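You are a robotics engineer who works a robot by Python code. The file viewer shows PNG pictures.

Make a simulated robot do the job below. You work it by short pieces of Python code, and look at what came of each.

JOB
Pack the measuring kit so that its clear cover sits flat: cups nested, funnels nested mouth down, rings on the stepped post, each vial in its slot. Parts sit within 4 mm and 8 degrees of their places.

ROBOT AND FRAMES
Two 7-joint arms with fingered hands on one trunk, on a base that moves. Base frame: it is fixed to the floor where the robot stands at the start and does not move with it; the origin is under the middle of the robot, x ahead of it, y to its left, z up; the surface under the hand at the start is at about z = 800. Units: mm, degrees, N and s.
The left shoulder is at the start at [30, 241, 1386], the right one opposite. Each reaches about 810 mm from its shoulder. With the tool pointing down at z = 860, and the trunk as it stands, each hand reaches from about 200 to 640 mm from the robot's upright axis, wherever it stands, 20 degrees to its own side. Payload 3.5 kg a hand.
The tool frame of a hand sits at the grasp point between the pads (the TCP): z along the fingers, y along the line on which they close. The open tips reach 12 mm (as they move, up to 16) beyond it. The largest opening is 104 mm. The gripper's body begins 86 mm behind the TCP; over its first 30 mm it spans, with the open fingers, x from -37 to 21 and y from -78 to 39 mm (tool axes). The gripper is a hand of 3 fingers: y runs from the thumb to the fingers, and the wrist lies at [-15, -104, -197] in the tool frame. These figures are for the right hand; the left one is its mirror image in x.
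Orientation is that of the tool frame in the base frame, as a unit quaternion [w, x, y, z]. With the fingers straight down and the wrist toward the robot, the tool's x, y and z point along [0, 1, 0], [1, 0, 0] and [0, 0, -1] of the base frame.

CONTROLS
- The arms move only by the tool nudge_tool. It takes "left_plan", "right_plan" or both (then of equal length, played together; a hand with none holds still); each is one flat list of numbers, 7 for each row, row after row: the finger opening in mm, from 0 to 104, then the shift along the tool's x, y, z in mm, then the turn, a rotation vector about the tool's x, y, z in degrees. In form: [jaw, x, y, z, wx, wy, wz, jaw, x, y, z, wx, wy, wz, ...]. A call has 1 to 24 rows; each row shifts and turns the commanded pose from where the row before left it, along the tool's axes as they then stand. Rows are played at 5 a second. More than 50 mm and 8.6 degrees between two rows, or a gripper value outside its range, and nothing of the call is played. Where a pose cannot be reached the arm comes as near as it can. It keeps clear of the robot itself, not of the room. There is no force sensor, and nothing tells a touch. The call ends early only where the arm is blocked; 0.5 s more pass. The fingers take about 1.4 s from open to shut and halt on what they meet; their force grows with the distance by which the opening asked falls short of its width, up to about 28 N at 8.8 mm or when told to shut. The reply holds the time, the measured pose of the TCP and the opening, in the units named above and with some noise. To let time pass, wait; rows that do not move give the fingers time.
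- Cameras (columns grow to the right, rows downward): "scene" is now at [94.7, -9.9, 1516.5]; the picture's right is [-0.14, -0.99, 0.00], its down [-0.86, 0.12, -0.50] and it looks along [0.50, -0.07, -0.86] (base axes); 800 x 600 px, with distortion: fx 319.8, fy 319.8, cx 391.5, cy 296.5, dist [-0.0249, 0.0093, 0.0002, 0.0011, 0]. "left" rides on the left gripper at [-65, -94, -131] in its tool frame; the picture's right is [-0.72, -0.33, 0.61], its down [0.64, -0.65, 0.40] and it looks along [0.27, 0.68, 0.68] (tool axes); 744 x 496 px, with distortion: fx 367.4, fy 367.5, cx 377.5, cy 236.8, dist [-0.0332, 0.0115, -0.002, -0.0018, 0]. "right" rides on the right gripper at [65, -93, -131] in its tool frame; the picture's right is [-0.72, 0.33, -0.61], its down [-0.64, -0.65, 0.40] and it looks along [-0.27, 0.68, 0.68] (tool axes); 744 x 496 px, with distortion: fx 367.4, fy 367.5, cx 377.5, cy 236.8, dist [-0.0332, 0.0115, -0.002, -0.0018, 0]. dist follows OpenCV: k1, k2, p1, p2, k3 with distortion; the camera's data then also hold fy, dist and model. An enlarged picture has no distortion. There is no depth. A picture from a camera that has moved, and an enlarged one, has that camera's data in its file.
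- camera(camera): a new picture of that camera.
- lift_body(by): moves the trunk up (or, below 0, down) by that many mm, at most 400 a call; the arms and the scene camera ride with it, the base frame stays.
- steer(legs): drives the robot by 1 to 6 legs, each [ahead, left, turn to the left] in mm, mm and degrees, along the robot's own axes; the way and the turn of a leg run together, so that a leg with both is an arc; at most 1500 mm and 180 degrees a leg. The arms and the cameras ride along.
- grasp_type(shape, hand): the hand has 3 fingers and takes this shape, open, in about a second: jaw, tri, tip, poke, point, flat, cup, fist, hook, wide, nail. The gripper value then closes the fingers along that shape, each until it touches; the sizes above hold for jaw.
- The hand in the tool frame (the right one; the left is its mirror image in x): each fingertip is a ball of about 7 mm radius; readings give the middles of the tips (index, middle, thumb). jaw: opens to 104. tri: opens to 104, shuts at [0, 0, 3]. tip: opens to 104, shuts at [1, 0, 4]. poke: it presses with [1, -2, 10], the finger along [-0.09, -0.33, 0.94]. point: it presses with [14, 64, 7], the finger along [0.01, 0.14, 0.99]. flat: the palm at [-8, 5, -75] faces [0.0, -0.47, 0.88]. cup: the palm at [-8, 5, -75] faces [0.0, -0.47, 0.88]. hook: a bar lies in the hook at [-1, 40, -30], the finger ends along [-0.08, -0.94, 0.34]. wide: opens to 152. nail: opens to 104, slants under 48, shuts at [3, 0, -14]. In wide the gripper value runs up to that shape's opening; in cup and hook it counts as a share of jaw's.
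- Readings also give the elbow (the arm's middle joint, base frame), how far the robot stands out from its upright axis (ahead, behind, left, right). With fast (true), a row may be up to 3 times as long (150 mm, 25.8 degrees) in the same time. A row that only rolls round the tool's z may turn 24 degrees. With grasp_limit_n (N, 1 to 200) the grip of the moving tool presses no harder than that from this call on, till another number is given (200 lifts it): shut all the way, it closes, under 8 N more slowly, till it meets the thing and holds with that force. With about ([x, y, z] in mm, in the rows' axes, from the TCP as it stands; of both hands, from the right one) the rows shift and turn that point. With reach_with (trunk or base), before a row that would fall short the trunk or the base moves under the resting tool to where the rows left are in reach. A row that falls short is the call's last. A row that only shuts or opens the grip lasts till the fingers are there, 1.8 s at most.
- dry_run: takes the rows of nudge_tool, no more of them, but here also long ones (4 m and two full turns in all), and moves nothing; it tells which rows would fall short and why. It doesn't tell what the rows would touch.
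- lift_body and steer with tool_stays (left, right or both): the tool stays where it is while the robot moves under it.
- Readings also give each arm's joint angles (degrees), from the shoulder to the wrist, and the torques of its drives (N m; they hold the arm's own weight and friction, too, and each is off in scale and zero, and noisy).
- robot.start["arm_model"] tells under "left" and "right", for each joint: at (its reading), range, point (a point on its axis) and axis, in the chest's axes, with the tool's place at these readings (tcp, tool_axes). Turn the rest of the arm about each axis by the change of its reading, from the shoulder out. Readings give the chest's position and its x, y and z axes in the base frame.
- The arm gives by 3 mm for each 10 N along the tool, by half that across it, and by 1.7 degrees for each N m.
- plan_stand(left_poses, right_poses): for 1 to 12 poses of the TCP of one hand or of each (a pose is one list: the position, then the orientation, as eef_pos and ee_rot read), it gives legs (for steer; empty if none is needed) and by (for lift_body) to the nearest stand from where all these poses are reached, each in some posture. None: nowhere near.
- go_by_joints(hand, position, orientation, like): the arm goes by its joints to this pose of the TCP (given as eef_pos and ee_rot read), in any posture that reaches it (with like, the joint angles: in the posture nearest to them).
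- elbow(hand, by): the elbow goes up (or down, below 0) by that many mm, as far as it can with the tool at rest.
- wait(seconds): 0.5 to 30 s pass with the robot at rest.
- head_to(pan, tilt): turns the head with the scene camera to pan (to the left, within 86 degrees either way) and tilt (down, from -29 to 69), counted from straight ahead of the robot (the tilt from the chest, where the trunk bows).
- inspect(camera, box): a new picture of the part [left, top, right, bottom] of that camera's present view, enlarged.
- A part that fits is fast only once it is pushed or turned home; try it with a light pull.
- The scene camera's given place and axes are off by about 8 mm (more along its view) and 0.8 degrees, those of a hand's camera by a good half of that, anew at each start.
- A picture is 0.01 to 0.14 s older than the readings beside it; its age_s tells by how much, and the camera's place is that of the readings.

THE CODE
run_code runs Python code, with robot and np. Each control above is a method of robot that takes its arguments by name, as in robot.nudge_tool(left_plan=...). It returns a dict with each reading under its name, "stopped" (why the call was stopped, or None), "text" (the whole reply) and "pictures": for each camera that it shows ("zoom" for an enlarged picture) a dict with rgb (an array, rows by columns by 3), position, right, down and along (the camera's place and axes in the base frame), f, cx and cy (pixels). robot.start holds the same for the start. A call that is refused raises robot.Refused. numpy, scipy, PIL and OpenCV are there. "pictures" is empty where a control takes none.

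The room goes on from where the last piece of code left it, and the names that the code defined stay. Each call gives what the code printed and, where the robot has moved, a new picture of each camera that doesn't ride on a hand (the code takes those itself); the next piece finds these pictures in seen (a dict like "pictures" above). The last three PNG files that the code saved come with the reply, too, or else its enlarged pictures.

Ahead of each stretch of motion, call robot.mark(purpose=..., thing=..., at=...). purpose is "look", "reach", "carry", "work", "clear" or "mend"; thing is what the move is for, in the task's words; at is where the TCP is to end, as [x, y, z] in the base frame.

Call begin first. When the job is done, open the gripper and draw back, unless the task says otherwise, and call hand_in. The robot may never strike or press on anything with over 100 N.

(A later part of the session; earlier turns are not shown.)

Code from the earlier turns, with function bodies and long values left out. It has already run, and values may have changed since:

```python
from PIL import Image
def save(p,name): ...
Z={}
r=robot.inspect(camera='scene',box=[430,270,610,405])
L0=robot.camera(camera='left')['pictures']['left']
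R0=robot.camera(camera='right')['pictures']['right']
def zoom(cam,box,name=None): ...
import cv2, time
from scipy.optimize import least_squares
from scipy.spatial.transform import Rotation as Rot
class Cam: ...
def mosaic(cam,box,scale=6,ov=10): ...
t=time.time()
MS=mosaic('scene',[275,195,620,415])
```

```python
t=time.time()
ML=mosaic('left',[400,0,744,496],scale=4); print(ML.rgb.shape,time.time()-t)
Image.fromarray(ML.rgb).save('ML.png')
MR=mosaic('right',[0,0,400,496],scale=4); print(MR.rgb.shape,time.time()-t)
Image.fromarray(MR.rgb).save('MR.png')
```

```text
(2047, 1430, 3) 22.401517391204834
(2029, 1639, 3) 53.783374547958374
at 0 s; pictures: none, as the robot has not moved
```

View /workdir/runs/start0/MS.png

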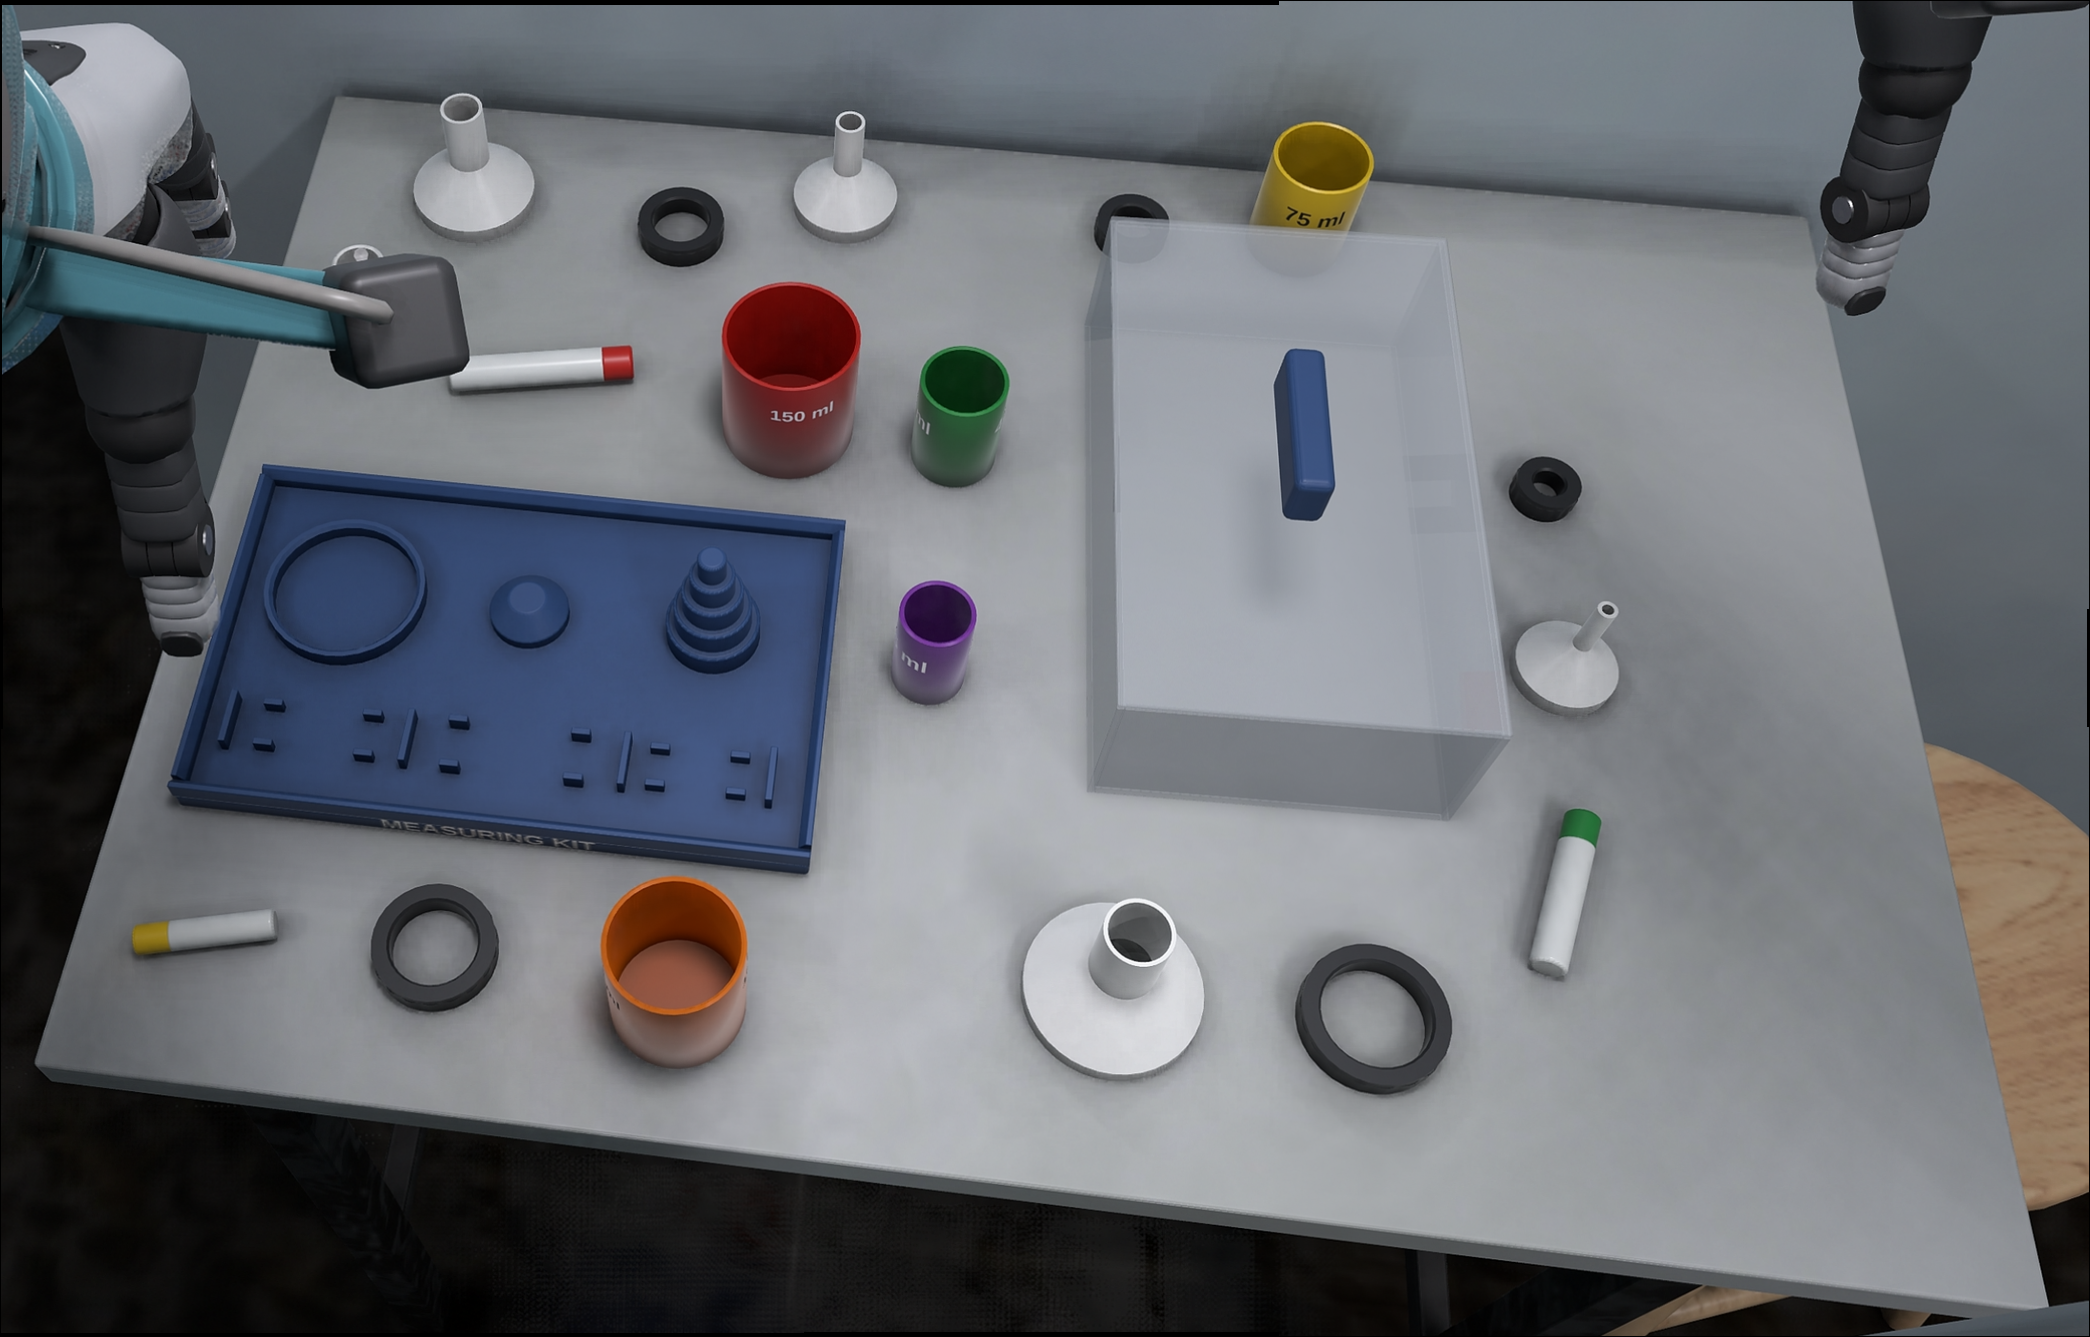

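View /workdir/runs/start0/ML.png

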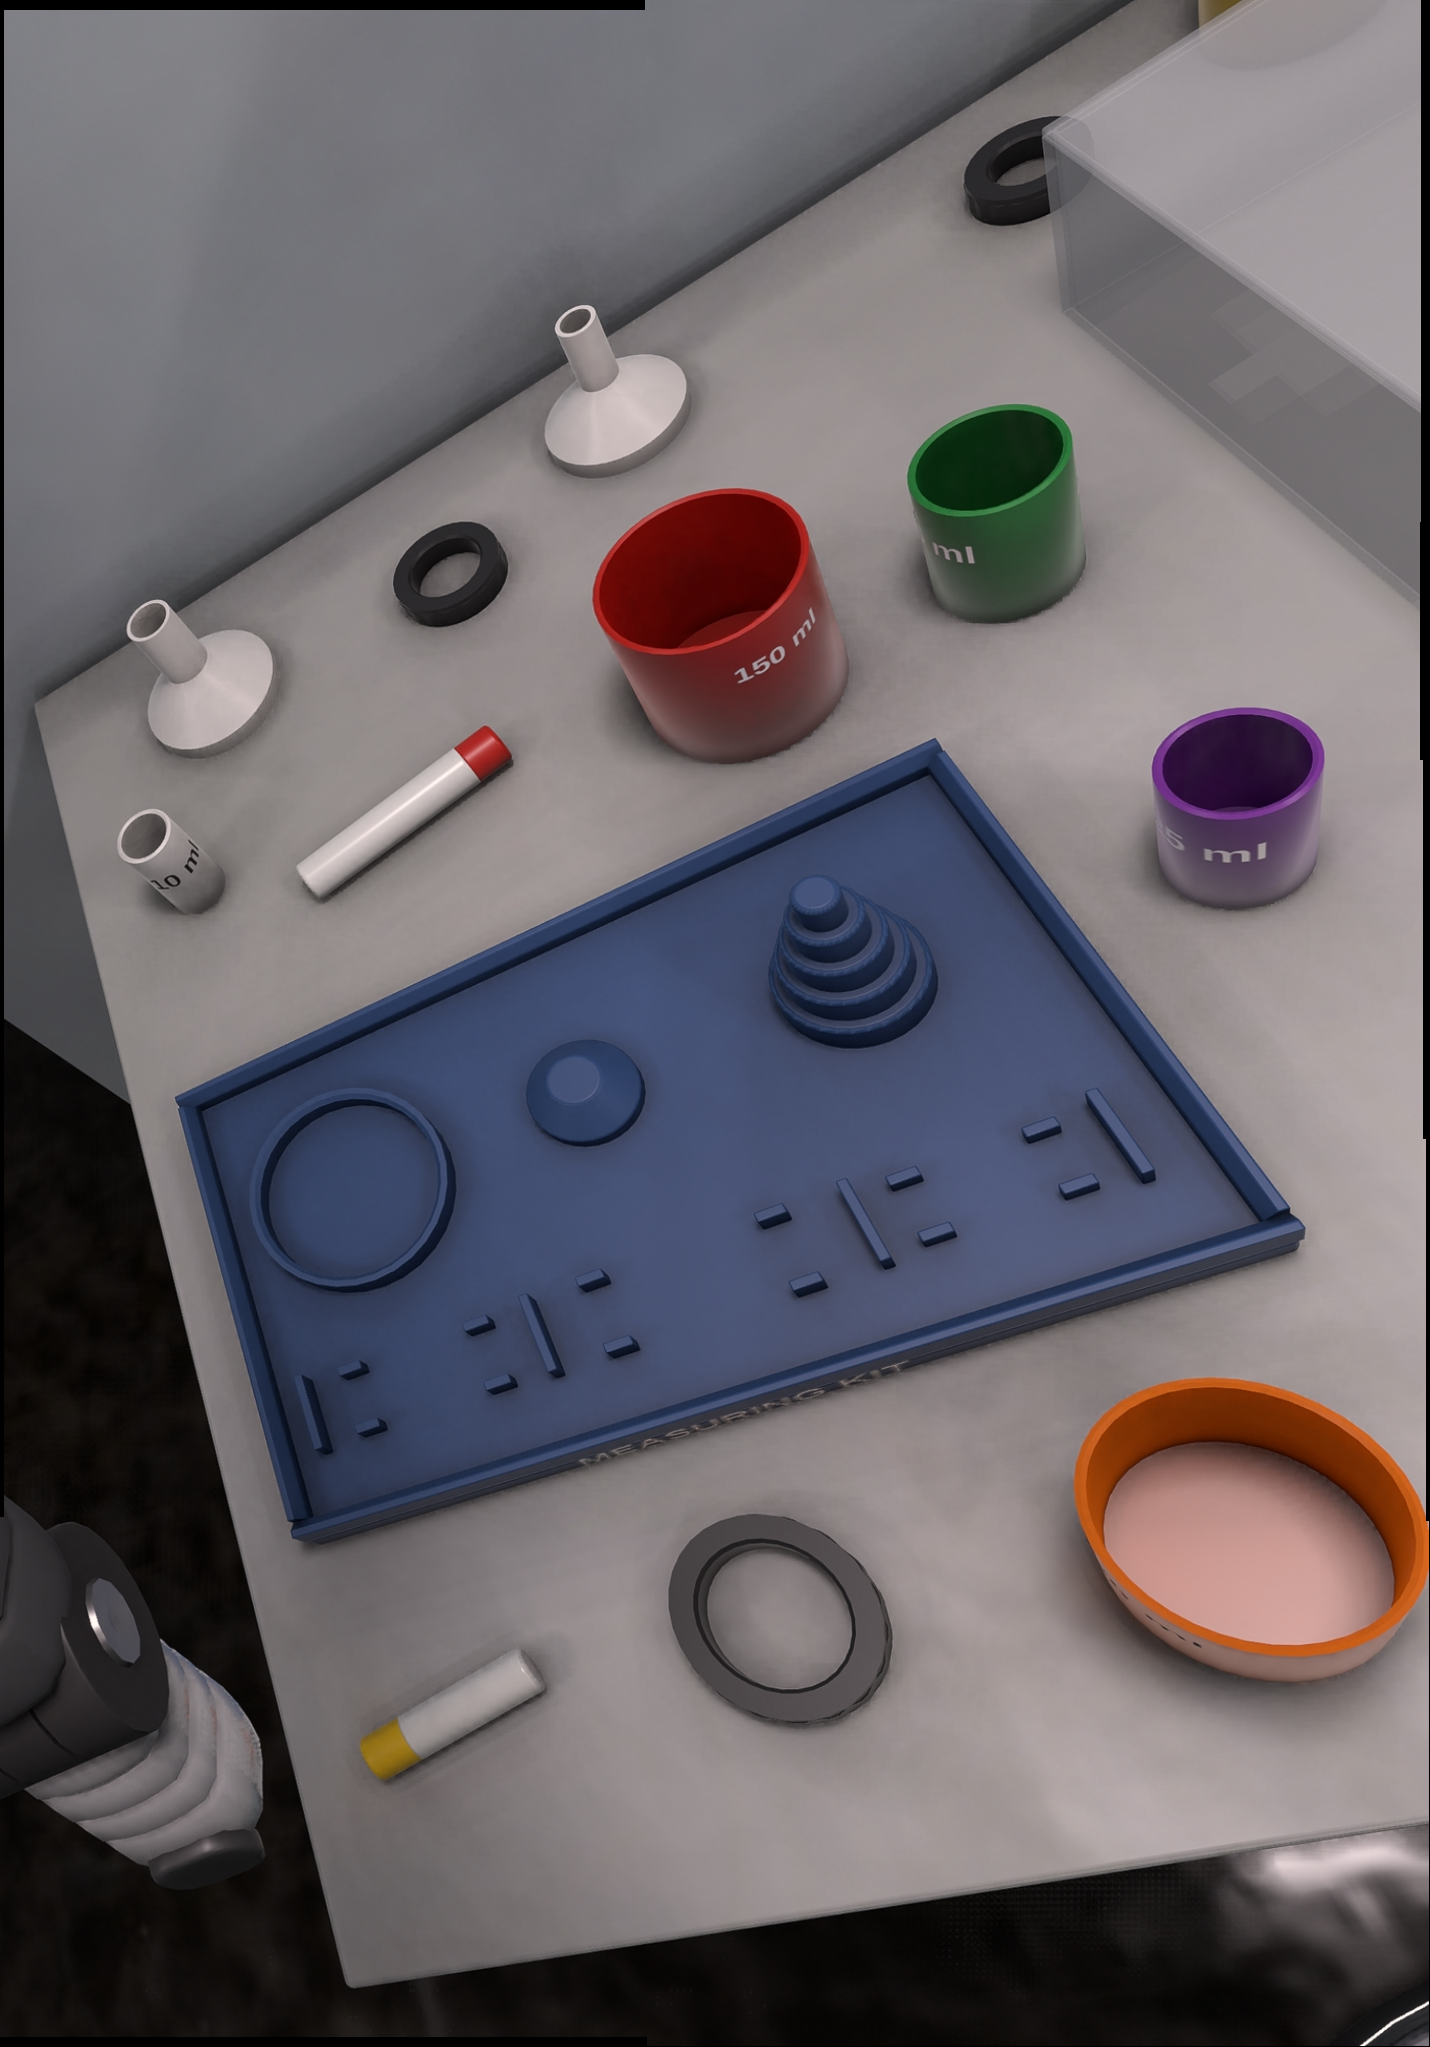

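View /workdir/runs/start0/MR.png

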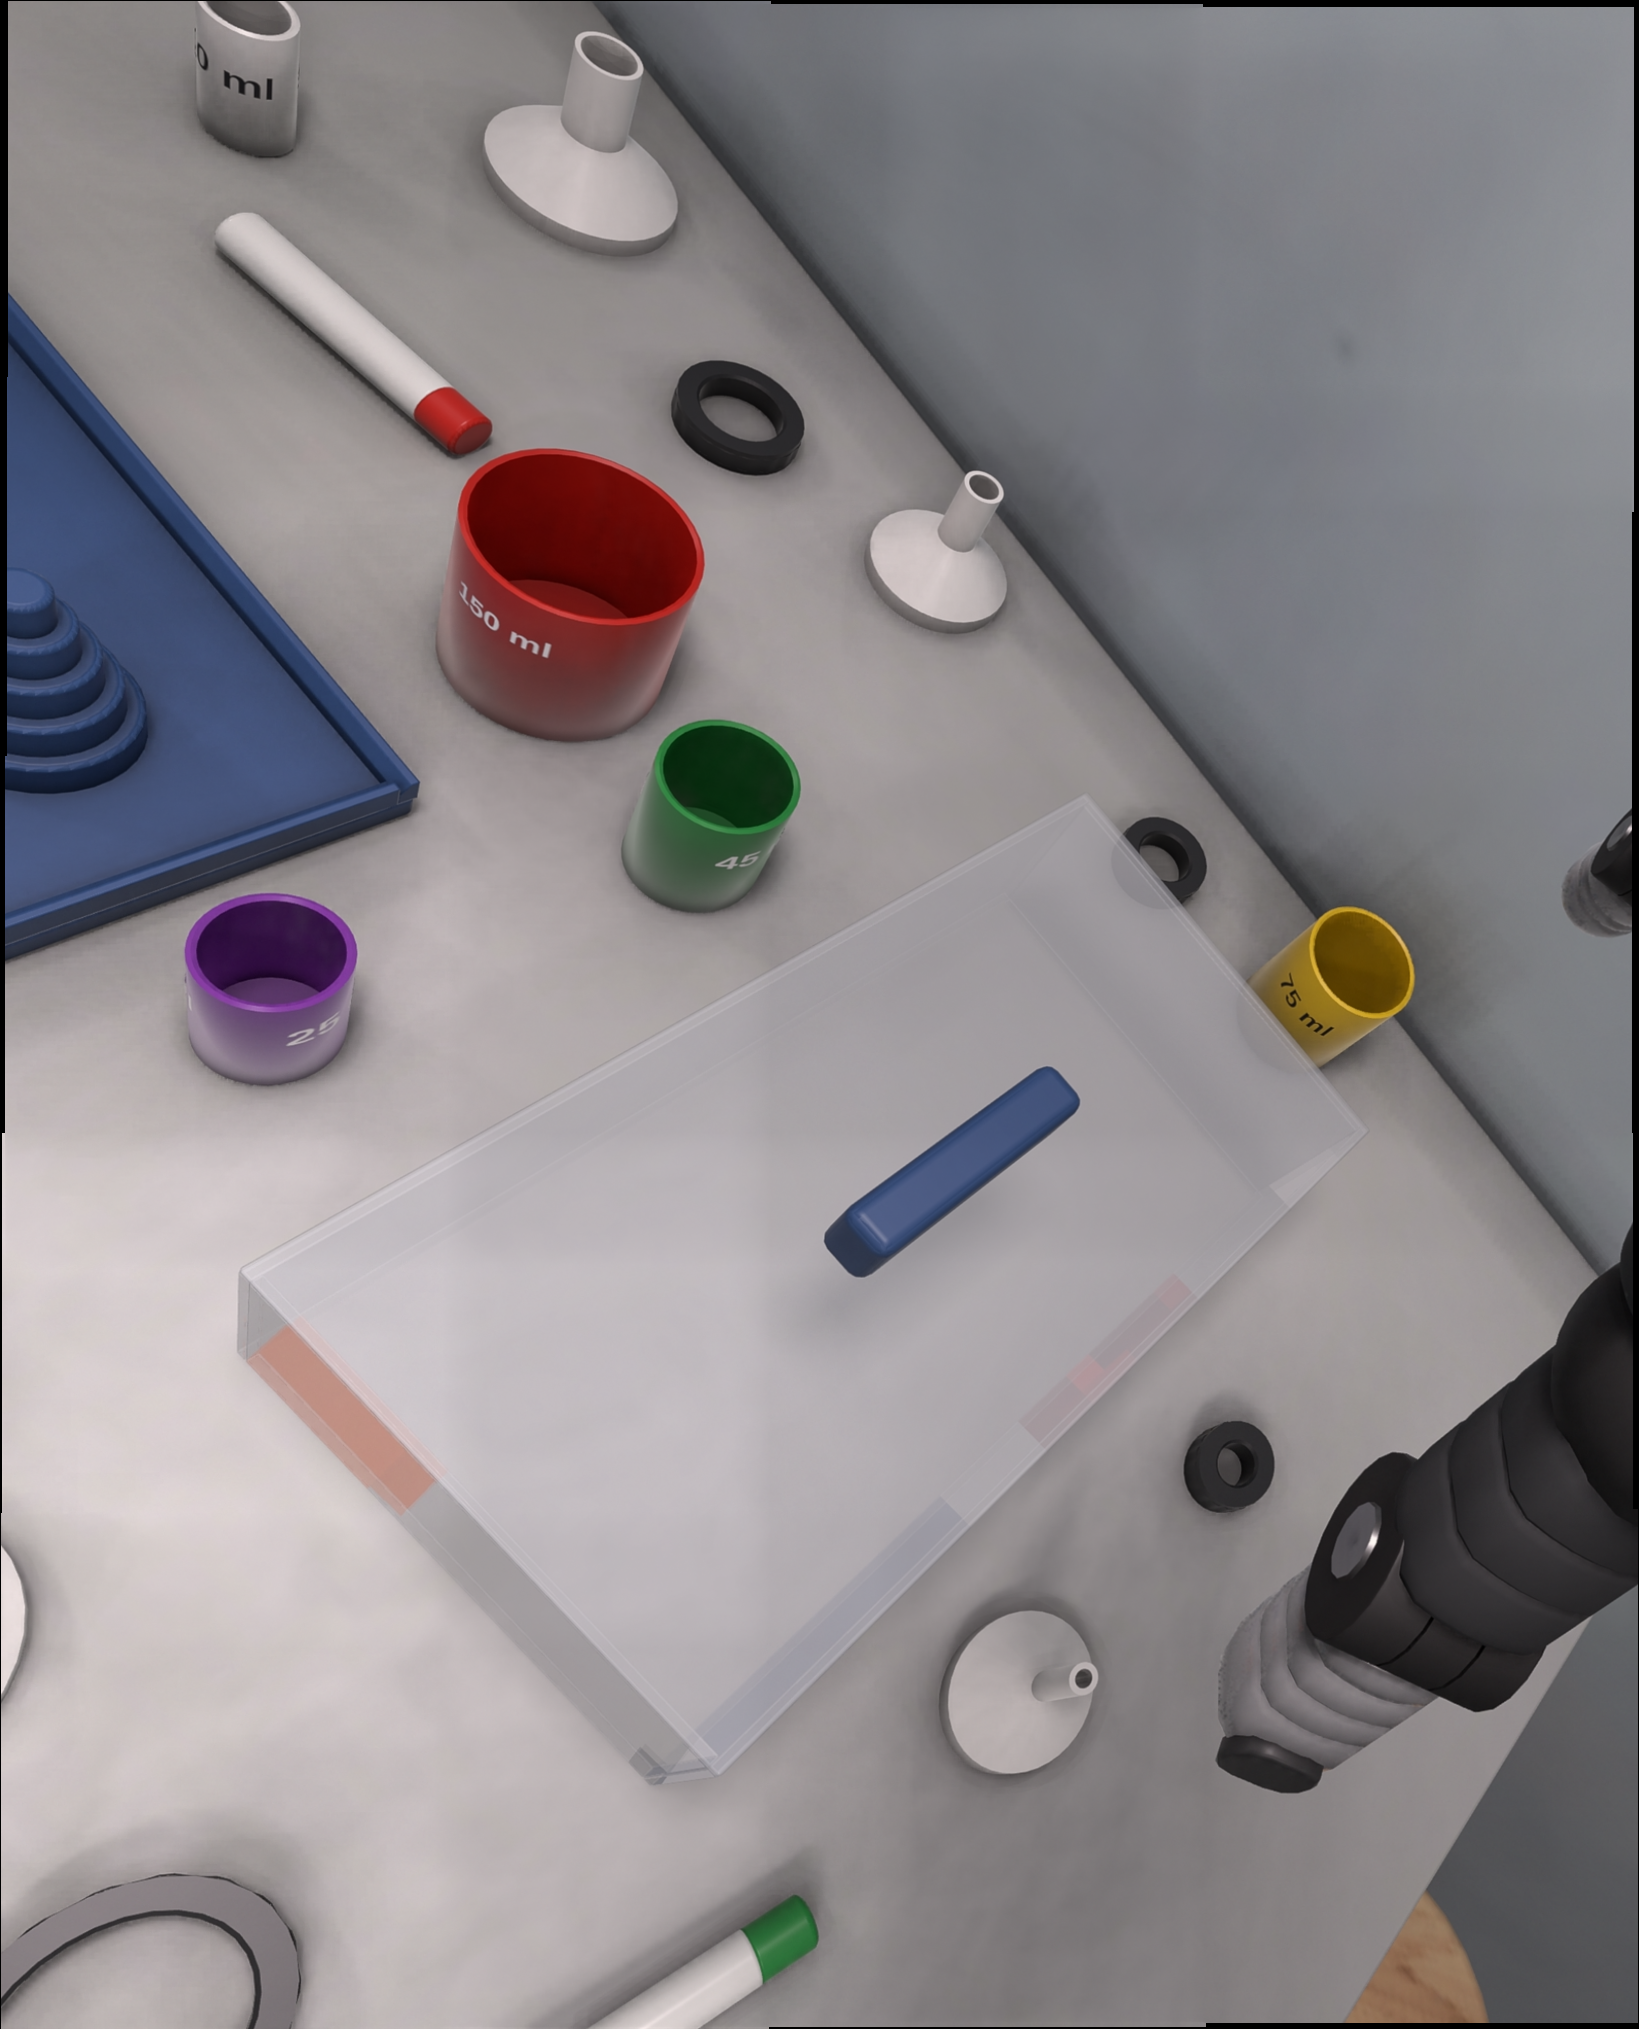

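```python
pts={
'tFL':dict(S=(336,96),L=(35,706)),
'tNL':dict(S=(35,1062),L=(347,1987)),
'F3':dict(S=(461,108),L=(150,621),R=(609,55)),
'F2':dict(S=(850,122),L=(576,321),R=(983,487)),
'F1':dict(S=(1607,610),R=(1083,1678)),
'red':dict(S=(791,336),L=(702,570),R=(581,536)),
'green':dict(S=(964,381),L=(991,460),R=(727,776)),
'purple':dict(S=(938,613),L=(1238,763),R=(271,952)),
'yellow':dict(S=(1323,157),R=(1362,962)),
'post':dict(S=(711,559),L=(817,894)),
'cone':dict(S=(527,598),L=(573,1079)),
'trFL':dict(S=(263,465),L=(176,1099)),
'trFR':dict(S=(845,521),L=(936,739),R=(419,782)),
'cFL':dict(S=(1111,217),L=(1043,130),R=(1086,795)),
'cFR':dict(S=(1446,240),R=(1368,1130)),
'cNL':dict(S=(1118,707),R=(240,1270)),
'cNR':dict(S=(1511,736),R=(720,1776)),
'bNL':dict(S=(1088,790),R=(238,1353)),
'bNR':dict(S=(1449,820),R=(654,1785)),
'bFL':dict(S=(1086,323),L=(1063,315)),
'R1':dict(S=(1547,480),R=(1236,1463)),
'R3':dict(S=(681,217),L=(449,565),R=(741,407)),
'k1':dict(S=(274,703),L=(351,1367)),
'k2':dict(S=(263,742),L=(369,1425)),
'k3':dict(S=(373,713),L=(477,1322)),
'k4':dict(S=(363,753),L=(499,1382)),
'k5':dict(S=(459,719),L=(591,1277)),
'k6':dict(S=(449,764),L=(620,1343)),
'k7':dict(S=(581,732),L=(771,1213)),
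'k8':dict(S=(573,777),L=(807,1280)),
'k9':dict(S=(660,746),L=(904,1175)),
'k10':dict(S=(654,783),L=(937,1231)),
'k11':dict(S=(740,755),L=(1041,1127)),
'k12':dict(S=(735,792),L=(1079,1184)),
}
C=dict(S=MS,L=ML,R=MR)
def tri(obs):
    A=np.zeros((3,3)); b=np.zeros(3)
    for c,uv in obs:
        d=c.ray(uv)[0]; M=np.eye(3)-np.outer(d,d); A+=M; b+=M@c.pos
    return np.linalg.solve(A,b)
def setoff(c,x):
    c.pos=c.pos0+x[:3]@c.R0; c.R=Rot.from_rotvec(np.radians(x[3:])).as_matrix()@c.R0
names=list(pts)
for c in C.values(): setoff(c,np.zeros(6))
X0=np.array([tri([(C[k],uv) for k,uv in pts[n].items()]) for n in names])
sig=dict(S=[4,4,7,.5,.5,.5],L=[2.5,2.5,3.5,.3,.3,.3],R=[2.5,2.5,3.5,.3,.3,.3])
groups=[['tFL','tNL','bNL','bNR','bFL'],['cFL','cFR','cNL','cNR'],['trFL','trFR'],['k1','k2','k3','k4'],['k9','k10','k11','k12']]
def res(x):
    out=[]
    for i,k in enumerate('SLR'):
        setoff(C[k],x[6*i:6*i+6]); out+=list(x[6*i:6*i+6]/sig[k])
    X=x[18:].reshape(-1,3)
    for n,P in zip(names,X):
        for k,uv in pts[n].items(): out+=list((C[k].proj(P)[0]-uv)/1.5)
    for g in groups:
        z=np.array([X[names.index(n),2] for n in g]); out+=list((z-z.mean())/0.5)
    return np.array(out)
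sol=least_squares(res,np.r_[np.zeros(18),X0.ravel()],loss='soft_l1'); r=res(sol.x)
np.set_printoptions(precision=2,suppress=True,linewidth=160)
print(sol.x[:18].reshape(3,6),np.sqrt(np.mean(r**2)))
X=sol.x[18:].reshape(-1,3)
for n,P,P0 in zip(names,X,X0): print(n,P,P0,[np.round(C[k].proj(P)[0]-uv,1) for k,uv in pts[n].items()])
```

```text
[[-7.65 -4.76  4.06 -0.4   0.61 -0.35]
 [ 0.89  0.36  2.58 -0.09  0.03  0.41]
 [ 1.05  1.56 -7.54 -0.05  0.15 -0.  ]] 0.41884953446225043
tFL [859.99  93.44 799.56] [689.36  66.65 943.62] [array([0. , 0.1]), array([-0., -0.])]
tNL [363.1  228.55 799.58] [357.19 224.57 792.43] [array([-0.3,  0.1]), array([ 0.2, -0.2])]
F3 [781.4  27.1 857.9] [775.66  19.79 857.33] [array([0.3, 0. ]), array([-0.3,  0. ]), array([-0.1,  0.1])]
F2 [ 748.41 -153.77  854.91] [ 742.01 -159.89  855.47] [array([ 0.2, -0.8]), array([0.4, 0.6]), array([ 0. , -0.2])]
F1 [ 443.06 -406.88  850.7 ] [ 439.1  -413.94  852.23] [array([-0.4, -0.3]), array([0.1, 0.3])]
red [ 615.74 -104.21  866.58] [ 613.45 -110.67  863.66] [array([1.2, 0.8]), array([-0.2,  0.3]), array([ 0.3, -0.7])]
green [ 590.81 -175.79  853.93] [ 588.43 -182.32  851.03] [array([0.7, 0.1]), array([-0.4, -0. ]), array([-0.2,  0. ])]
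purple [ 480.79 -142.03  849.2 ] [ 479.87 -148.9   843.19] [array([-0.6,  0.8]), array([ 0.1, -0.3]), array([ 0.1, -0.2])]
yellow [ 692.4  -365.43  856.25] [ 643.5  -353.41  906.47] [array([-0.1, -0.5]), array([-0.2,  0.4])]
post [507.65 -53.88 868.82] [564.11 -77.39 753.24] [array([ 0.1, -0.1]), array([0. , 0.1])]
cone [532.05  22.33 817.01] [612.43  16.75 655.7 ] [array([ 0.1, -0. ]), array([-0. ,  0.1])]
trFL [618.09 132.67 816.96] [518.63  98.58 945.19] [array([-0.3,  0. ]), array([ 0.2, -0.2])]
trFR [ 551.24 -118.4   816.95] [ 549.94 -125.01  811.75] [array([ 0.1, -0.4]), array([-0.1,  0. ]), array([-0.2,  0.3])]
cFL [ 655.87 -253.22  873.71] [ 651.31 -259.04  873.27] [array([ 0.4, -0.3]), array([0.8, 0.9]), array([ 0.4, -1.2])]
cFR [ 622.34 -394.14  873.73] [ 580.04 -378.64  923.32] [array([-0.6, -2.3]), array([-0.4,  1.3])]
cNL [ 417.33 -195.97  873.71] [ 412.44 -204.48  878.41] [array([-0.4, -0.9]), array([-0.1,  0.5])]
cNR [ 383.83 -337.42  873.77] [ 381.11 -345.52  872.8 ] [array([-0. ,  0.4]), array([ 0.1, -0.1])]
bNL [ 417.14 -196.51  799.65] [ 412.35 -205.32  804.87] [array([-0.2,  1. ]), array([ 0.3, -0.1])]
bNR [ 383.85 -338.11  799.53] [ 380.86 -346.93  797.64] [array([-0.3, -0.6]), array([-0.1,  0.3])]
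bFL [ 655.76 -252.88  799.49] [ 707.36 -298.42  718.93] [array([-1.9,  1.5]), array([ 0. , -1.7])]
R1 [ 531.23 -430.75  810.07] [ 517.93 -429.6   829.12] [array([0.8, 0.8]), array([-0.1, -0.8])]
R3 [739.66 -71.8  811.61] [734.87 -78.44 810.69] [array([1.3, 0.8]), array([-1.4, -0.3]), array([-0.2,  0.1])]
k1 [500.07 131.67 811.51] [506.02 130.7  782.52] [array([-0.2, -0.6]), array([0.3, 0.3])]
k2 [482.03 136.59 811.54] [485.32 135.04 786.71] [array([-0.2,  0.2]), array([ 0.1, -0.2])]
k3 [489.19  90.93 811.52] [511.55  92.75 746.24] [array([-0. , -0.2]), array([0.1, 0.1])]
k4 [470.92  95.94 811.54] [486.31  96.8  757.7 ] [array([-0. ,  0.4]), array([-0.1, -0.3])]
k5 [480.93  55.84 811.9 ] [512.91  55.16 723.21] [array([-0.3,  0.1]), array([ 0.1, -0.2])]
k6 [460.94  61.18 811.73] [484.49  60.48 735.74] [array([ 0.3, -0.1]), array([-0.1,  0.1])]
k7 [467.23   6.46 812.66] [501.93  -2.36 712.55] [array([-0.2,  0.1]), array([ 0.1, -0.2])]
k8 [447.39  11.65 812.66] [473.72   4.01 724.76] [array([ 0.2, -0.1]), array([-0.1,  0.1])]
k9 [456.11 -25.05 812.86] [486.96 -39.19 717.24] [array([0.1, 0. ]), array([-0.1,  0. ])]
k10 [439.96 -20.63 812.85] [465.08 -33.41 724.95] [array([ 0.3, -0.2]), array([-0.1,  0.2])]
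k11 [447.4  -56.77 812.85] [474.41 -75.67 723.07] [array([-0., -0.]), array([0., 0.])]
k12 [431.25 -52.37 812.85] [453.35 -69.71 729.4 ] [array([ 0.1, -0.1]), array([-0. ,  0.1])]
at 0 s; pictures: none, as the robot has not moved
```

```python
from scipy.ndimage import map_coordinates, gaussian_filter
def prep(c):
    if not hasattr(c,'g'):
        c.g=np.stack([gaussian_filter(np.sqrt(c.rgb[...,i].astype(np.float32)+4)*16,0.9) for i in range(3)],0)
    return c.g
def circ(x,y,z,r,a): return np.stack([x+r*np.cos(a),y+r*np.sin(a),z+0*a],1)
def find_edges(c,P,T,w=4.,thr=1.5):
    # P 3D pts, T 3D tangents ; returns idx, uv of edge, normals
    g=prep(c); u=c.proj(P); u2=c.proj(P+0.1*T); t=u2-u; t/=np.linalg.norm(t,axis=1)[:,None]; n=np.stack([-t[:,1],t[:,0]],1)
    s=np.arange(-w-1,w+1.01,0.25)
    prof=0
    for dt in (-1.5,0,1.5):
        q=u[:,None,:]+s[None,:,None]*n[:,None,:]+dt*t[:,None,:]
        prof=prof+np.stack([map_coordinates(g[i],[q[...,1],q[...,0]],order=1,mode='nearest') for i in range(3)],0)/3
    d=np.sqrt(((prof[...,4:]-prof[...,:-4])**2).mean(0)); ss=s[2:-2]
    dw=d*np.exp(-0.5*(ss/(w*0.9))**2)
    k=dw.argmax(1); idx=[];uv=[]
    H,W=g.shape[1:]
    for i,kk in enumerate(k):
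        if not(8<u[i,0]<W-8 and 8<u[i,1]<H-8): continue
        while 0<kk<len(ss)-1 and (d[i,kk+1]>d[i,kk] or d[i,kk-1]>d[i,kk]): kk+= 1 if d[i,kk+1]>d[i,kk-1] else -1
        if kk<=0 or kk>=len(ss)-1 or d[i,kk]<thr: continue
        a,b,cc=d[i,kk-1:kk+2]; o=0.5*(a-cc)/(a-2*b+cc-1e-9)*0.25
        idx.append(i); uv.append(u[i]+(ss[kk]+o)*n[i])
    return np.array(idx,int),np.array(uv).reshape(-1,2),n[idx]
def arc(c,x,y,mode,n=48):
    a0=np.arctan2(c.pos[1]-y,c.pos[0]-x)
    if mode=='all': return np.linspace(0,2*np.pi,n,endpoint=False)
    if mode=='front': return a0+np.radians(np.linspace(-70,70,n//2))
    if mode=='wide': return a0+np.radians(np.linspace(-100,100,n//2))
    if mode=='back': return a0+np.pi+np.radians(np.linspace(-60,60,n//2))
def crop(c,P,half,scale=3,draw=(),gain=1.0):
    u=c.proj(P)[0]; x0,y0=u[0]-half,u[1]-half
    M=np.array([[scale,0,-x0*scale],[0,scale,-y0*scale]],float)
    im=cv2.warpAffine(c.rgb,M,(int(2*half*scale),int(2*half*scale)),flags=cv2.INTER_CUBIC)
    if gain!=1: im=(255*(im/255.)**(1/gain)).astype(np.uint8)
    for Q in draw:
        for v in (c.proj(Q)-[x0,y0])*scale:
            if np.all(np.abs(v)<5000): cv2.circle(im,(int(round(v[0]*4)),int(round(v[1]*4))),5,(0,255,255),-1,cv2.LINE_AA,2)
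    return im
def sheet(ims,cols,name):
    h=max(i.shape[0] for i in ims); w=max(i.shape[1] for i in ims); rows=(len(ims)+cols-1)//cols
    S=np.zeros((rows*h,cols*w,3),np.uint8)
    for k,i in enumerate(ims): S[k//cols*h:k//cols*h+i.shape[0],k%cols*w:k%cols*w+i.shape[1]]=i
    Image.fromarray(S).save(name)
def rad(c,uvl,uvr,z):
    P=c.onz([uvl,uvr],z); return P.mean(0),np.linalg.norm(P[0]-P[1])/2
for n,l,r_,z in [('orange',(601,945),(747,945),870),('red',(723,336),(860,336),866),('yellow',(1273,152),(1373,162),857),('green',(920,381),(1009,381),854),('purple',(899,613),(976,613),849),
  ('F4',(1023,985),(1204,990),805),('F3',(414,186),(535,186),805),('F2',(794,195),(897,195),805),('F1',(1516,662),(1619,668),805),
  ('F4s',(1103,932),(1175,932),862),('F3s',(441,108),(482,108),858),('F2s',(835,122),(865,122),855),('F1s',(1597,610),(1618,610),851),
  ('R5',(1301,1010),(1452,1018),811),('R5i',(1320,1010),(1433,1018),811),('R4',(371,942),(497,942),811),('R4i',(388,942),(480,942),811),('R3',(638,217),(724,217),811),('R3i',(654,217),(708,217),811),('R2',(1096,222),(1169,222),811),('R1',(1513,480),(1581,480),811),('R1i',(1532,480),(1563,480),811),
  ('seat',(263,588),(427,588),815),('seati',(271,588),(419,588),815),('cone',(489,610),(570,610),809),('conet',(509,598),(546,598),817),('p5',(666,620),(760,620),819),('p1',(696,559),(727,559),868)]:
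    print(n,*rad(MS,l,r_,z))
print(tri([(ML,(145,836)),(MR,(248,8))]), tri([(MS,(674,946)),(ML,(1252,1516))]))
```

```text
orange [348.31 -18.21 870.  ] 25.91770773152227
red [ 616.64 -104.07  866.  ] 29.44108052631306
yellow [ 691.4  -364.92  857.  ] 22.71614999969044
green [ 590.84 -175.68  854.  ] 19.13527914154916
purple [ 481.27 -142.17  849.  ] 15.497963747615758
F4 [ 331.97 -184.98  805.  ] 34.65663597680545
F3 [781.73  26.96 805.  ] 30.12260671516093
F2 [ 748.44 -154.08  805.  ] 25.397046091935046
F1 [ 442.99 -408.35  805.  ] 21.282746233094922
F4s [ 332.49 -184.56  862.  ] 12.90507752363914
F3s [781.31  26.99 858.  ] 9.7177861640367
F2s [ 747.83 -153.56  855.  ] 7.057970997090081
F1s [ 442.74 -407.01  851.  ] 4.175967478501326
R5 [ 305.76 -279.11  811.  ] 28.20749015911356
R5i [ 305.76 -279.12  811.  ] 21.066455695869838
R4 [385.32  72.54 811.  ] 24.512534777541532
R4i [385.31  72.53 811.  ] 17.89803972907197
R3 [740.81 -71.28 811.  ] 20.922661722105435
R3i [740.81 -71.29 811.  ] 13.137484197519672
R2 [ 705.16 -286.9   811.  ] 17.593292616896548
R1 [ 531.1  -429.96  811.  ] 14.941192968413347
R1i [ 531.06 -430.19  811.  ] 6.811373018960928
seat [549.6   99.36 815.  ] 35.275425548904984
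seati [549.6   99.36 815.  ] 31.833918344775416
cone [530.81  22.14 809.  ] 17.403636807501126
conet [532.01  22.15 817.  ] 7.889307901852409
p5 [508.65 -54.34 819.  ] 19.795107061172516
p1 [508.08 -54.1  868.  ] 6.185040169036834
[704.92  81.73 843.36] [350.36 -18.2  863.53]
at 0 s; pictures: none, as the robot has not moved
```

```python
PAR={'zt':799.6,'zf':807.}
CIR=[] # (obj, zkey, rkey, mode, cams)
def obj(n,x,y,**k):
    PAR[n+'.x']=x; PAR[n+'.y']=y
    for a,b in k.items(): PAR[n+'.'+a]=b
for n,x,y,z,r,cs in [('red',616.2,-104.1,866.3,29.3,'SLR'),('orange',350.4,-18.2,863,26.2,'SL'),('yellow',691.4,-364.9,857.5,22.6,'SR'),('green',590.8,-175.7,854,19.1,'SLR'),('purple',481,-142.1,849.2,15.5,'SLR'),('white',704.9,81.7,844,12,'LR')]:
    obj(n,x,y,z=z,r=r,ri=r-2)
    CIR+= [(n,n+'.z',n+'.r','all',cs),(n,n+'.z',n+'.ri','all',cs)]
for n,x,y,z,r,rs,cs in [('F4',332,-184.8,862,34.6,12.9,'S'),('F3',781.5,27,858,30,9.7,'SLR'),('F2',748.4,-153.8,855,25.4,7,'SLR'),('F1',443,-407.5,851,21.2,4.2,'SR')]:
    obj(n,x,y,z=z,r=r,rs=rs,rsi=rs-1.5,zs=805.)
    CIR+= [(n,n+'.z',n+'.rs','all',cs),(n,n+'.z',n+'.rsi','all',cs),(n,n+'.zs',n+'.r','wide',cs),(n,'zt',n+'.r','front',cs)]
PAR['zr']=811.
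for n,x,y,r,ri,cs in [('R5',305.8,-279.1,28.2,21,'SR'),('R4',385.3,72.5,24.6,17.6,'SL'),('R3',740.3,-71.5,21,13.5,'SLR'),('R2',705.2,-286.9,17.8,10.5,'SLR'),('R1',531.1,-430.2,14.5,7,'SR')]:
    obj(n,x,y,r=r,ri=ri)
    CIR+= [(n,'zr',n+'.r','all',cs),(n,'zr',n+'.ri','all',cs)]
    if n in('R3','R2','R1'): CIR+=[(n,'zt',n+'.r','front',cs)]
obj('seat',549.6,99.4,z=814.,r=35.3,ri=31.9); CIR+=[('seat','seat.z','seat.r','all','SL'),('seat','seat.z','seat.ri','all','SL')]
obj('cone',531.8,22.2,z=817.,r=7.9,rb=17.4,zb=809.); CIR+=[('cone','cone.z','cone.r','all','SL'),('cone','cone.zb','cone.rb','wide','SL')]
obj('post',508,-54,z=868.5,r=5.5); CIR+=[('post','post.z','post.r','all','SL')]
def cpts(ci,a,P=None):
    P=P or PAR; n,zk,rk=ci[:3]; return circ(P[n+'.x'],P[n+'.y'],P[zk],P[rk],a)
def show(names,name,cams='SLR',half=None,cols=4,size=380):
    ims=[]
    for n in names:
        for k in cams:
            cs=[ci for ci in CIR if ci[0]==n and k in ci[4]]
            if not cs: continue
            c=C[k]; dr=[cpts(ci,arc(c,PAR[n+'.x'],PAR[n+'.y'],ci[3],32)) for ci in cs]
            allp=np.vstack(dr); u=c.proj(allp); h=np.ptp(u,axis=0).max()/2+25
            cen=c.onz((u.min(0)+u.max(0))/2,830)[0]
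            ims.append(crop(c,cen,h,size/2/h,dr,1.3))
    sheet(ims,cols,name)
show(['red','orange','yellow','green','purple','white','seat','cone','post'],'o1.png',cols=5)
show(['F4','F3','F2','F1','R5','R4','R3','R2','R1'],'o2.png',cols=5)
```

```text
at 0 s; pictures: o1.png, o2.png
```

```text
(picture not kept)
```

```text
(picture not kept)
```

```python
CIR=[ci for ci in CIR if ci[0][0]!='R' and ci[0] not in('post',)]
CIR=[ci for ci in CIR if not(ci[0][0]=='F' and ci[1]=='zt')]
for n,cs,r,ri in [('R5','S',28,20.8),('R4','SL',24.5,17.3),('R3','SLR',20.8,13.8),('R2','SLR',17.3,10.2),('R1','SR',13.9,6.7)]:
    PAR[n+'.r']=r; PAR[n+'.ri']=ri
    CIR+=[(n,'zr',n+'.r','back',cs),(n,'zt',n+'.r','front',cs),(n,'zr',n+'.ri','front',cs),(n,'zt',n+'.ri','back',cs)]
PAR['R1.x']=530.3;PAR['R1.y']=-430.2;PAR['R2.x']=705.5;PAR['R2.y']=-287.5;PAR['orange.r']=26;PAR['orange.z']=862
for n in ['F1','F2','F3','F4']: PAR[n+'.zs']=806.5
for n in ['red','orange','yellow','green','purple','white']: PAR[n+'.ri']=PAR[n+'.r']-1.8
CIR=[(ci[:4]+('L',)) if ci[0]=='white' else ci for ci in CIR]+[('white','white.z','white.r','front','R'),('white','white.z','white.ri','front','R')]
PAR['seat.z']=815; PAR['seat.r']=34.8; PAR['seat.ri']=32.2
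for k in 'SLR': C[k].mount=k
OFF={k:sol.x[6*i:6*i+6].copy() for i,k in enumerate('SLR')}
PT={n:P.copy() for n,P in zip(names,X) if n not in('red','green','purple','yellow','F1','F2','F3','R1','R3','cone')}
PTO={n:dict(pts[n]) for n in PT}
groups=[['tFL','tNL','bNL','bNR','bFL'],['cFL','cFR','cNL','cNR'],['trFL','trFR'],['k1','k2','k3','k4'],['k5','k6','k7','k8'],['k9','k10','k11','k12']]
def gather(w,cirs=None):
    E=[]
    for ci in (cirs or CIR):
        for k in ci[4]:
            c=C[k]; a=arc(c,PAR[ci[0]+'.x'],PAR[ci[0]+'.y'],ci[3],32)
            P=cpts(ci,a); T=np.stack([-np.sin(a),np.cos(a),0*a],1)
            idx,uv,n=find_edges(c,P,T,w)
            if len(idx): E.append((ci,k,a[idx],uv,n))
    return E
from scipy.sparse import lil_matrix
def BA(E,verbose=True):
    keys=sorted(set([k for ci,*_ in E for k in (ci[0]+'.x',ci[0]+'.y',ci[1],ci[2])])); pn=list(PT); ck=list(C)
    x0=np.r_[np.concatenate([OFF[k] for k in 'SLR']),np.concatenate([getattr(C[k],'dv',np.zeros(6)) for k in ck]),[PAR[k] for k in keys],np.concatenate([PT[n] for n in pn])]
    i1=18; i2=i1+6*len(ck); i3=i2+len(keys); ki={k:i2+i for i,k in enumerate(keys)}; pi={n:i3+3*i for i,n in enumerate(pn)}
    def cidx(k): m='SLR'.index(C[k].mount); j=ck.index(k); return list(range(6*m,6*m+6))+list(range(i1+6*j,i1+6*j+6))
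    def f(x,dep=None):
        out=[]
        def add(r,d):
            out.append(np.atleast_1d(r))
            if dep is not None: dep.append((len(out[-1]),d))
        for i,k in enumerate('SLR'): add(x[6*i:6*i+6]/sig[k],list(range(6*i,6*i+6)))
        for j,k in enumerate(ck):
            m='SLR'.index(C[k].mount); dv=x[i1+6*j:i1+6*j+6]; setoff(C[k],x[6*m:6*m+6]+dv)
            add(dv/getattr(C[k],'sv',[.15,.15,.15,.04,.04,.04]),list(range(i1+6*j,i1+6*j+6)))
        P=dict(PAR); P.update({k:x[i] for k,i in ki.items()})
        for ci,k,a,uv,n in E:
            d=((C[k].proj(cpts(ci,a,P))-uv)*n).sum(1)/2.0
            add(d/np.sqrt(np.sqrt(1+(d/0.4)**2)),cidx(k)+[ki[q] for q in (ci[0]+'.x',ci[0]+'.y',ci[1],ci[2])])
        for n in pn:
            for k,uv in PTO[n].items():
                d=(C[k].proj(x[pi[n]:pi[n]+3])[0]-uv)/1.2
                add(d/np.sqrt(np.sqrt(1+(d/1.)**2)),cidx(k)+list(range(pi[n],pi[n]+3)))
        for gi,g in enumerate(groups):
            ii=[pi[n]+2 for n in g]+([ki['zt']] if gi==0 and 'zt' in ki else []); z=x[ii]; add((z-z.mean())/0.25,ii)
        add((x[i2:]-x0[i2:])/30.,list(range(i2,i2)))
        if dep is not None: dep[-1]=('diag',None)
        return np.concatenate(out)
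    dep=[]; r0=f(x0,dep); S=lil_matrix((len(r0),len(x0)),dtype=int); r=0
    for m,d in dep:
        if m=='diag':
            for q in range(len(x0)-i2): S[r+q,i2+q]=1
        else: S[r:r+m,d]=1; r+=m
    from scipy.optimize._numdiff import approx_derivative, group_columns
    S=S.tocsr(); grp=group_columns(S); x=x0.copy()
    for it in range(8):
        J=approx_derivative(f,x,sparsity=(S,grp),method='2-point',abs_step=1e-4); rr=f(x)
        H=(J.T@J).toarray(); dx=-np.linalg.solve(H+1e-6*np.eye(len(x)),J.T@rr); x=x+dx*0.9
        if np.abs(dx).max()<0.01: break
    rr=f(x); sd=np.sqrt(np.diag(np.linalg.inv(H)))
    for i,k in enumerate('SLR'): OFF[k]=x[6*i:6*i+6].copy()
    for j,k in enumerate(ck): C[k].dv=x[i1+6*j:i1+6*j+6].copy()
    PAR.update({k:float(x[i]) for k,i in ki.items()})
    for n in pn: PT[n]=x[pi[n]:pi[n]+3].copy()
    if verbose: print('rms',np.sqrt(np.mean(rr**2)),it); [print(k,OFF[k],'sd',sd[6*i:6*i+6]) for i,k in enumerate('SLR')]
def report(ns=None):
    objs=sorted(set(k.split('.')[0] for k in PAR if '.' in k))
    for n in ns or objs: print(n,{k.split('.')[1]:round(v,1) for k,v in PAR.items() if k.startswith(n+'.')})
    print({k:round(v,1) for k,v in PAR.items() if '.' not in k})
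t=time.time()
for w in (3,2.5,2): BA(gather(w),w==2)
report(); print(time.time()-t)
for n in PT: print(n,PT[n],end='; ')
```

```text
rms 0.1854049129091152 7
S [-7.6  -2.57  5.83 -0.55  0.69 -0.36] sd [1.9  1.77 3.22 0.1  0.12 0.17]
L [ 1.56 -0.54  3.7   0.05  0.11  0.32] sd [1.77 1.69 2.03 0.13 0.12 0.14]
R [ 1.73  2.07 -5.57 -0.11  0.39 -0.14] sd [1.91 1.72 2.07 0.14 0.14 0.14]
F1 {'x': 443.6, 'y': -405.6, 'z': 850.2, 'r': 21.0, 'rs': 4.0, 'rsi': 2.3, 'zs': 806.2}
F2 {'x': 749.7, 'y': -152.7, 'z': 853.5, 'r': 25.5, 'rs': 7.0, 'rsi': 5.2, 'zs': 805.4}
F3 {'x': 782.3, 'y': 28.4, 'z': 857.3, 'r': 29.9, 'rs': 10.0, 'rsi': 8.2, 'zs': 805.2}
F4 {'x': 332.7, 'y': -183.3, 'z': 862.3, 'r': 34.5, 'rs': 13.0, 'rsi': 11.3, 'zs': 806.0}
R1 {'x': 531.5, 'y': -429.8, 'r': 13.9, 'ri': 7.0}
R2 {'x': 708.3, 'y': -286.8, 'r': 17.5, 'ri': 10.6}
R3 {'x': 742.1, 'y': -70.0, 'r': 21.0, 'ri': 14.1}
R4 {'x': 386.6, 'y': 73.9, 'r': 24.4, 'ri': 17.3}
R5 {'x': 307.3, 'y': -278.5, 'r': 27.9, 'ri': 20.9}
cone {'x': 530.2, 'y': 23.1, 'z': 820.6, 'r': 7.6, 'rb': 17.0, 'zb': 812.1}
green {'x': 592.8, 'y': -175.0, 'z': 851.6, 'r': 19.1, 'ri': 17.1}
orange {'x': 350.5, 'y': -17.4, 'z': 864.9, 'r': 25.8, 'ri': 24.3}
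post {'x': 508, 'y': -54, 'z': 868.5, 'r': 5.5}
purple {'x': 482.0, 'y': -141.1, 'z': 847.7, 'r': 15.5, 'ri': 13.5}
red {'x': 619.1, 'y': -103.1, 'z': 863.5, 'r': 29.9, 'ri': 27.9}
seat {'x': 539.7, 'y': 97.5, 'z': 831.1, 'r': 33.6, 'ri': 30.7}
white {'x': 705.4, 'y': 82.9, 'z': 843.3, 'r': 12.0, 'ri': 9.9}
yellow {'x': 692.8, 'y': -364.3, 'z': 855.4, 'r': 22.7, 'ri': 20.7}
{'zt': 798.1, 'zf': 807.0, 'zr': 808.6}
11.8956880569458
tFL [861.06  94.69 798.15]; tNL [363.61 229.51 798.18]; post [507.46 -52.94 869.15]; trFL [618.48 133.49 816.28]; trFR [ 551.65 -117.38  816.27]; cFL [ 656.76 -252.36  872.01]; cFR [ 623.1  -393.21  872.01]; cNL [ 418.19 -195.13  872.  ]; cNR [ 384.67 -336.73  872.01]; bNL [ 417.81 -195.38  798.19]; bNR [ 384.59 -337.01  798.15]; bFL [ 656.93 -252.34  798.14]; k1 [500.18 132.25 811.5 ]; k2 [482.16 137.15 811.51]; k3 [489.31  91.56 811.5 ]; k4 [471.07  96.55 811.51]; k5 [480.82  56.49 812.42]; k6 [460.84  61.77 812.42]; k7 [467.48   7.23 812.43]; k8 [447.67  12.37 812.43]; k9 [456.25 -24.2  812.97]; k10 [440.15 -19.82 812.97]; k11 [447.57 -55.83 812.97]; k12 [431.47 -51.47 812.97];
at 0 s; pictures: none, as the robot has not moved
```

```python
th=np.arctan2(*(PT['tFL']-PT['tNL'])[[1,0]]); print('table angle',np.degrees(th))
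d=PT['trFL']-PT['trFR']; print('tray',np.degrees(np.arctan2(d[1],d[0]))-90,np.linalg.norm(d))
U=np.array([np.cos(th),np.sin(th),0]); V=np.array([-U[1],U[0],0])
def uv_(P): P=np.atleast_2d(P); return np.c_[P[:,:2]@U[:2],P[:,:2]@V[:2],P[:,2:]]
S0=Cam(robot.start['pictures']['scene']); setoff(S0,OFF['S'])
print('wall floor',uv_(ML.onz([(5,1020),(130,1103)],0)),uv_(S0.onz([(0,252),(150,270),(645,352),(680,356)],0)))
print('table far',uv_(MS.onz([(336,96),(1805,217)],PAR['zt'])),'near',uv_(MS.onz([(35,1062),(2048,1305)],PAR['zt'])))
print('tray top',uv_(MS.onz([(263,465),(845,521),(169,785),(809,853)],816.3)))
for k in range(1,13): print(k,uv_(PT[f'k{k}']),end=' ')
print('\nstops',uv_(MS.onz([(236,692),(222,741),(413,711),(402,760),(628,734),(620,784),(775,749),(769,799)],812.5)))
for n,a,b in [('red',(450,375),(634,361)),('yel',(133,939),(277,924)),('grn',(1584,813),(1547,968))]:
    P=MS.onz([a,b],805); d=P[1]-P[0]; print(n,P.mean(0),uv_(P.mean(0)),np.linalg.norm(d),np.degrees(np.arctan2(d[1],d[0])))
print('handle',tri([(MS,(1307,351)),(MR,(1063,1082))]),tri([(MS,(1315,487)),(MR,(868,1231))]))
for n in sorted(set(k.split('.')[0] for k in PAR if '.' in k)): print(n,uv_([PAR[n+'.x'],PAR[n+'.y'],0])[0,:2],end='; ')
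p=zoom('scene',[520,120,720,270],'rh')
```

```text
table angle -15.164344106375712
tray -14.915179733217457 259.61649484200393
wall floor [[1252.81  807.96    0.  ]
 [1076.04  677.24    0.  ]] [[ 1017.3   2636.56     0.  ]
 [  998.36  1608.18     0.  ]
 [  819.01 -1135.76     0.  ]
 [  817.93 -1301.84     0.  ]]
table far [[ 807.31  316.95  798.12]
 [ 808.41 -418.81  798.12]] near [[ 291.3   316.42  798.12]
 [ 293.92 -421.04  798.12]]
tray top [[562.25 290.62 816.3 ]
 [563.04  31.11 816.3 ]
 [403.77 289.91 816.3 ]
 [405.43  31.06 816.3 ]]
1 [[448.17 258.49 811.5 ]] 2 [[429.49 258.5  811.51]] 3 [[448.32 216.37 811.5 ]] 4 [[429.41 216.41 811.51]] 5 [[449.31 180.3  812.42]] 6 [[428.63 180.17 812.42]] 7 [[449.31 129.26 812.43]] 8 [[428.84 129.05 812.43]] 9 [[446.7   95.99 812.97]] 10 [[430.    96.01 812.97]] 11 [[446.59  63.19 812.97]] 12 [[429.91  63.19 812.97]] 
stops [[450.56 275.08 812.5 ]
 [427.53 275.06 812.5 ]
 [450.63 199.88 812.5 ]
 [427.91 199.73 812.5 ]
 [450.76 109.98 812.5 ]
 [427.93 109.84 812.5 ]
 [451.17  49.43 812.5 ]
 [428.56  49.38 812.5 ]]
red [663.59   5.44 805.  ] [[639.06 178.84 805.  ]] 85.77338854749115 -92.97613002508633
yel [405.13 162.66 805.  ] [[348.48 262.98 805.  ]] 56.21938808895992 -91.79592678769767
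grn [ 346.76 -369.15  805.  ] [[ 431.25 -265.59  805.  ]] 71.50248209520095 147.90736898768924
handle [ 550.92 -301.11  901.05] [ 488.98 -286.57  896.66]
F1 [ 534.24 -275.45]; F2 [763.55  48.72]; F3 [747.65 232.04]; F4 [369.04 -89.87]; R1 [ 625.45 -275.78]; R2 [758.63 -91.52]; R3 [734.59 126.59]; R4 [353.85 172.47]; R5 [ 369.46 -188.38]; cone [505.66 160.99]; green [617.96 -13.8 ]; orange [342.88  74.94]; post [504.44  80.77]; purple [502.12 -10.13]; red [624.51  62.47]; seat [495.41 235.32]; white [659.13 264.56]; yellow [ 763.95 -170.35];
at 0 s; pictures: rh.png
```

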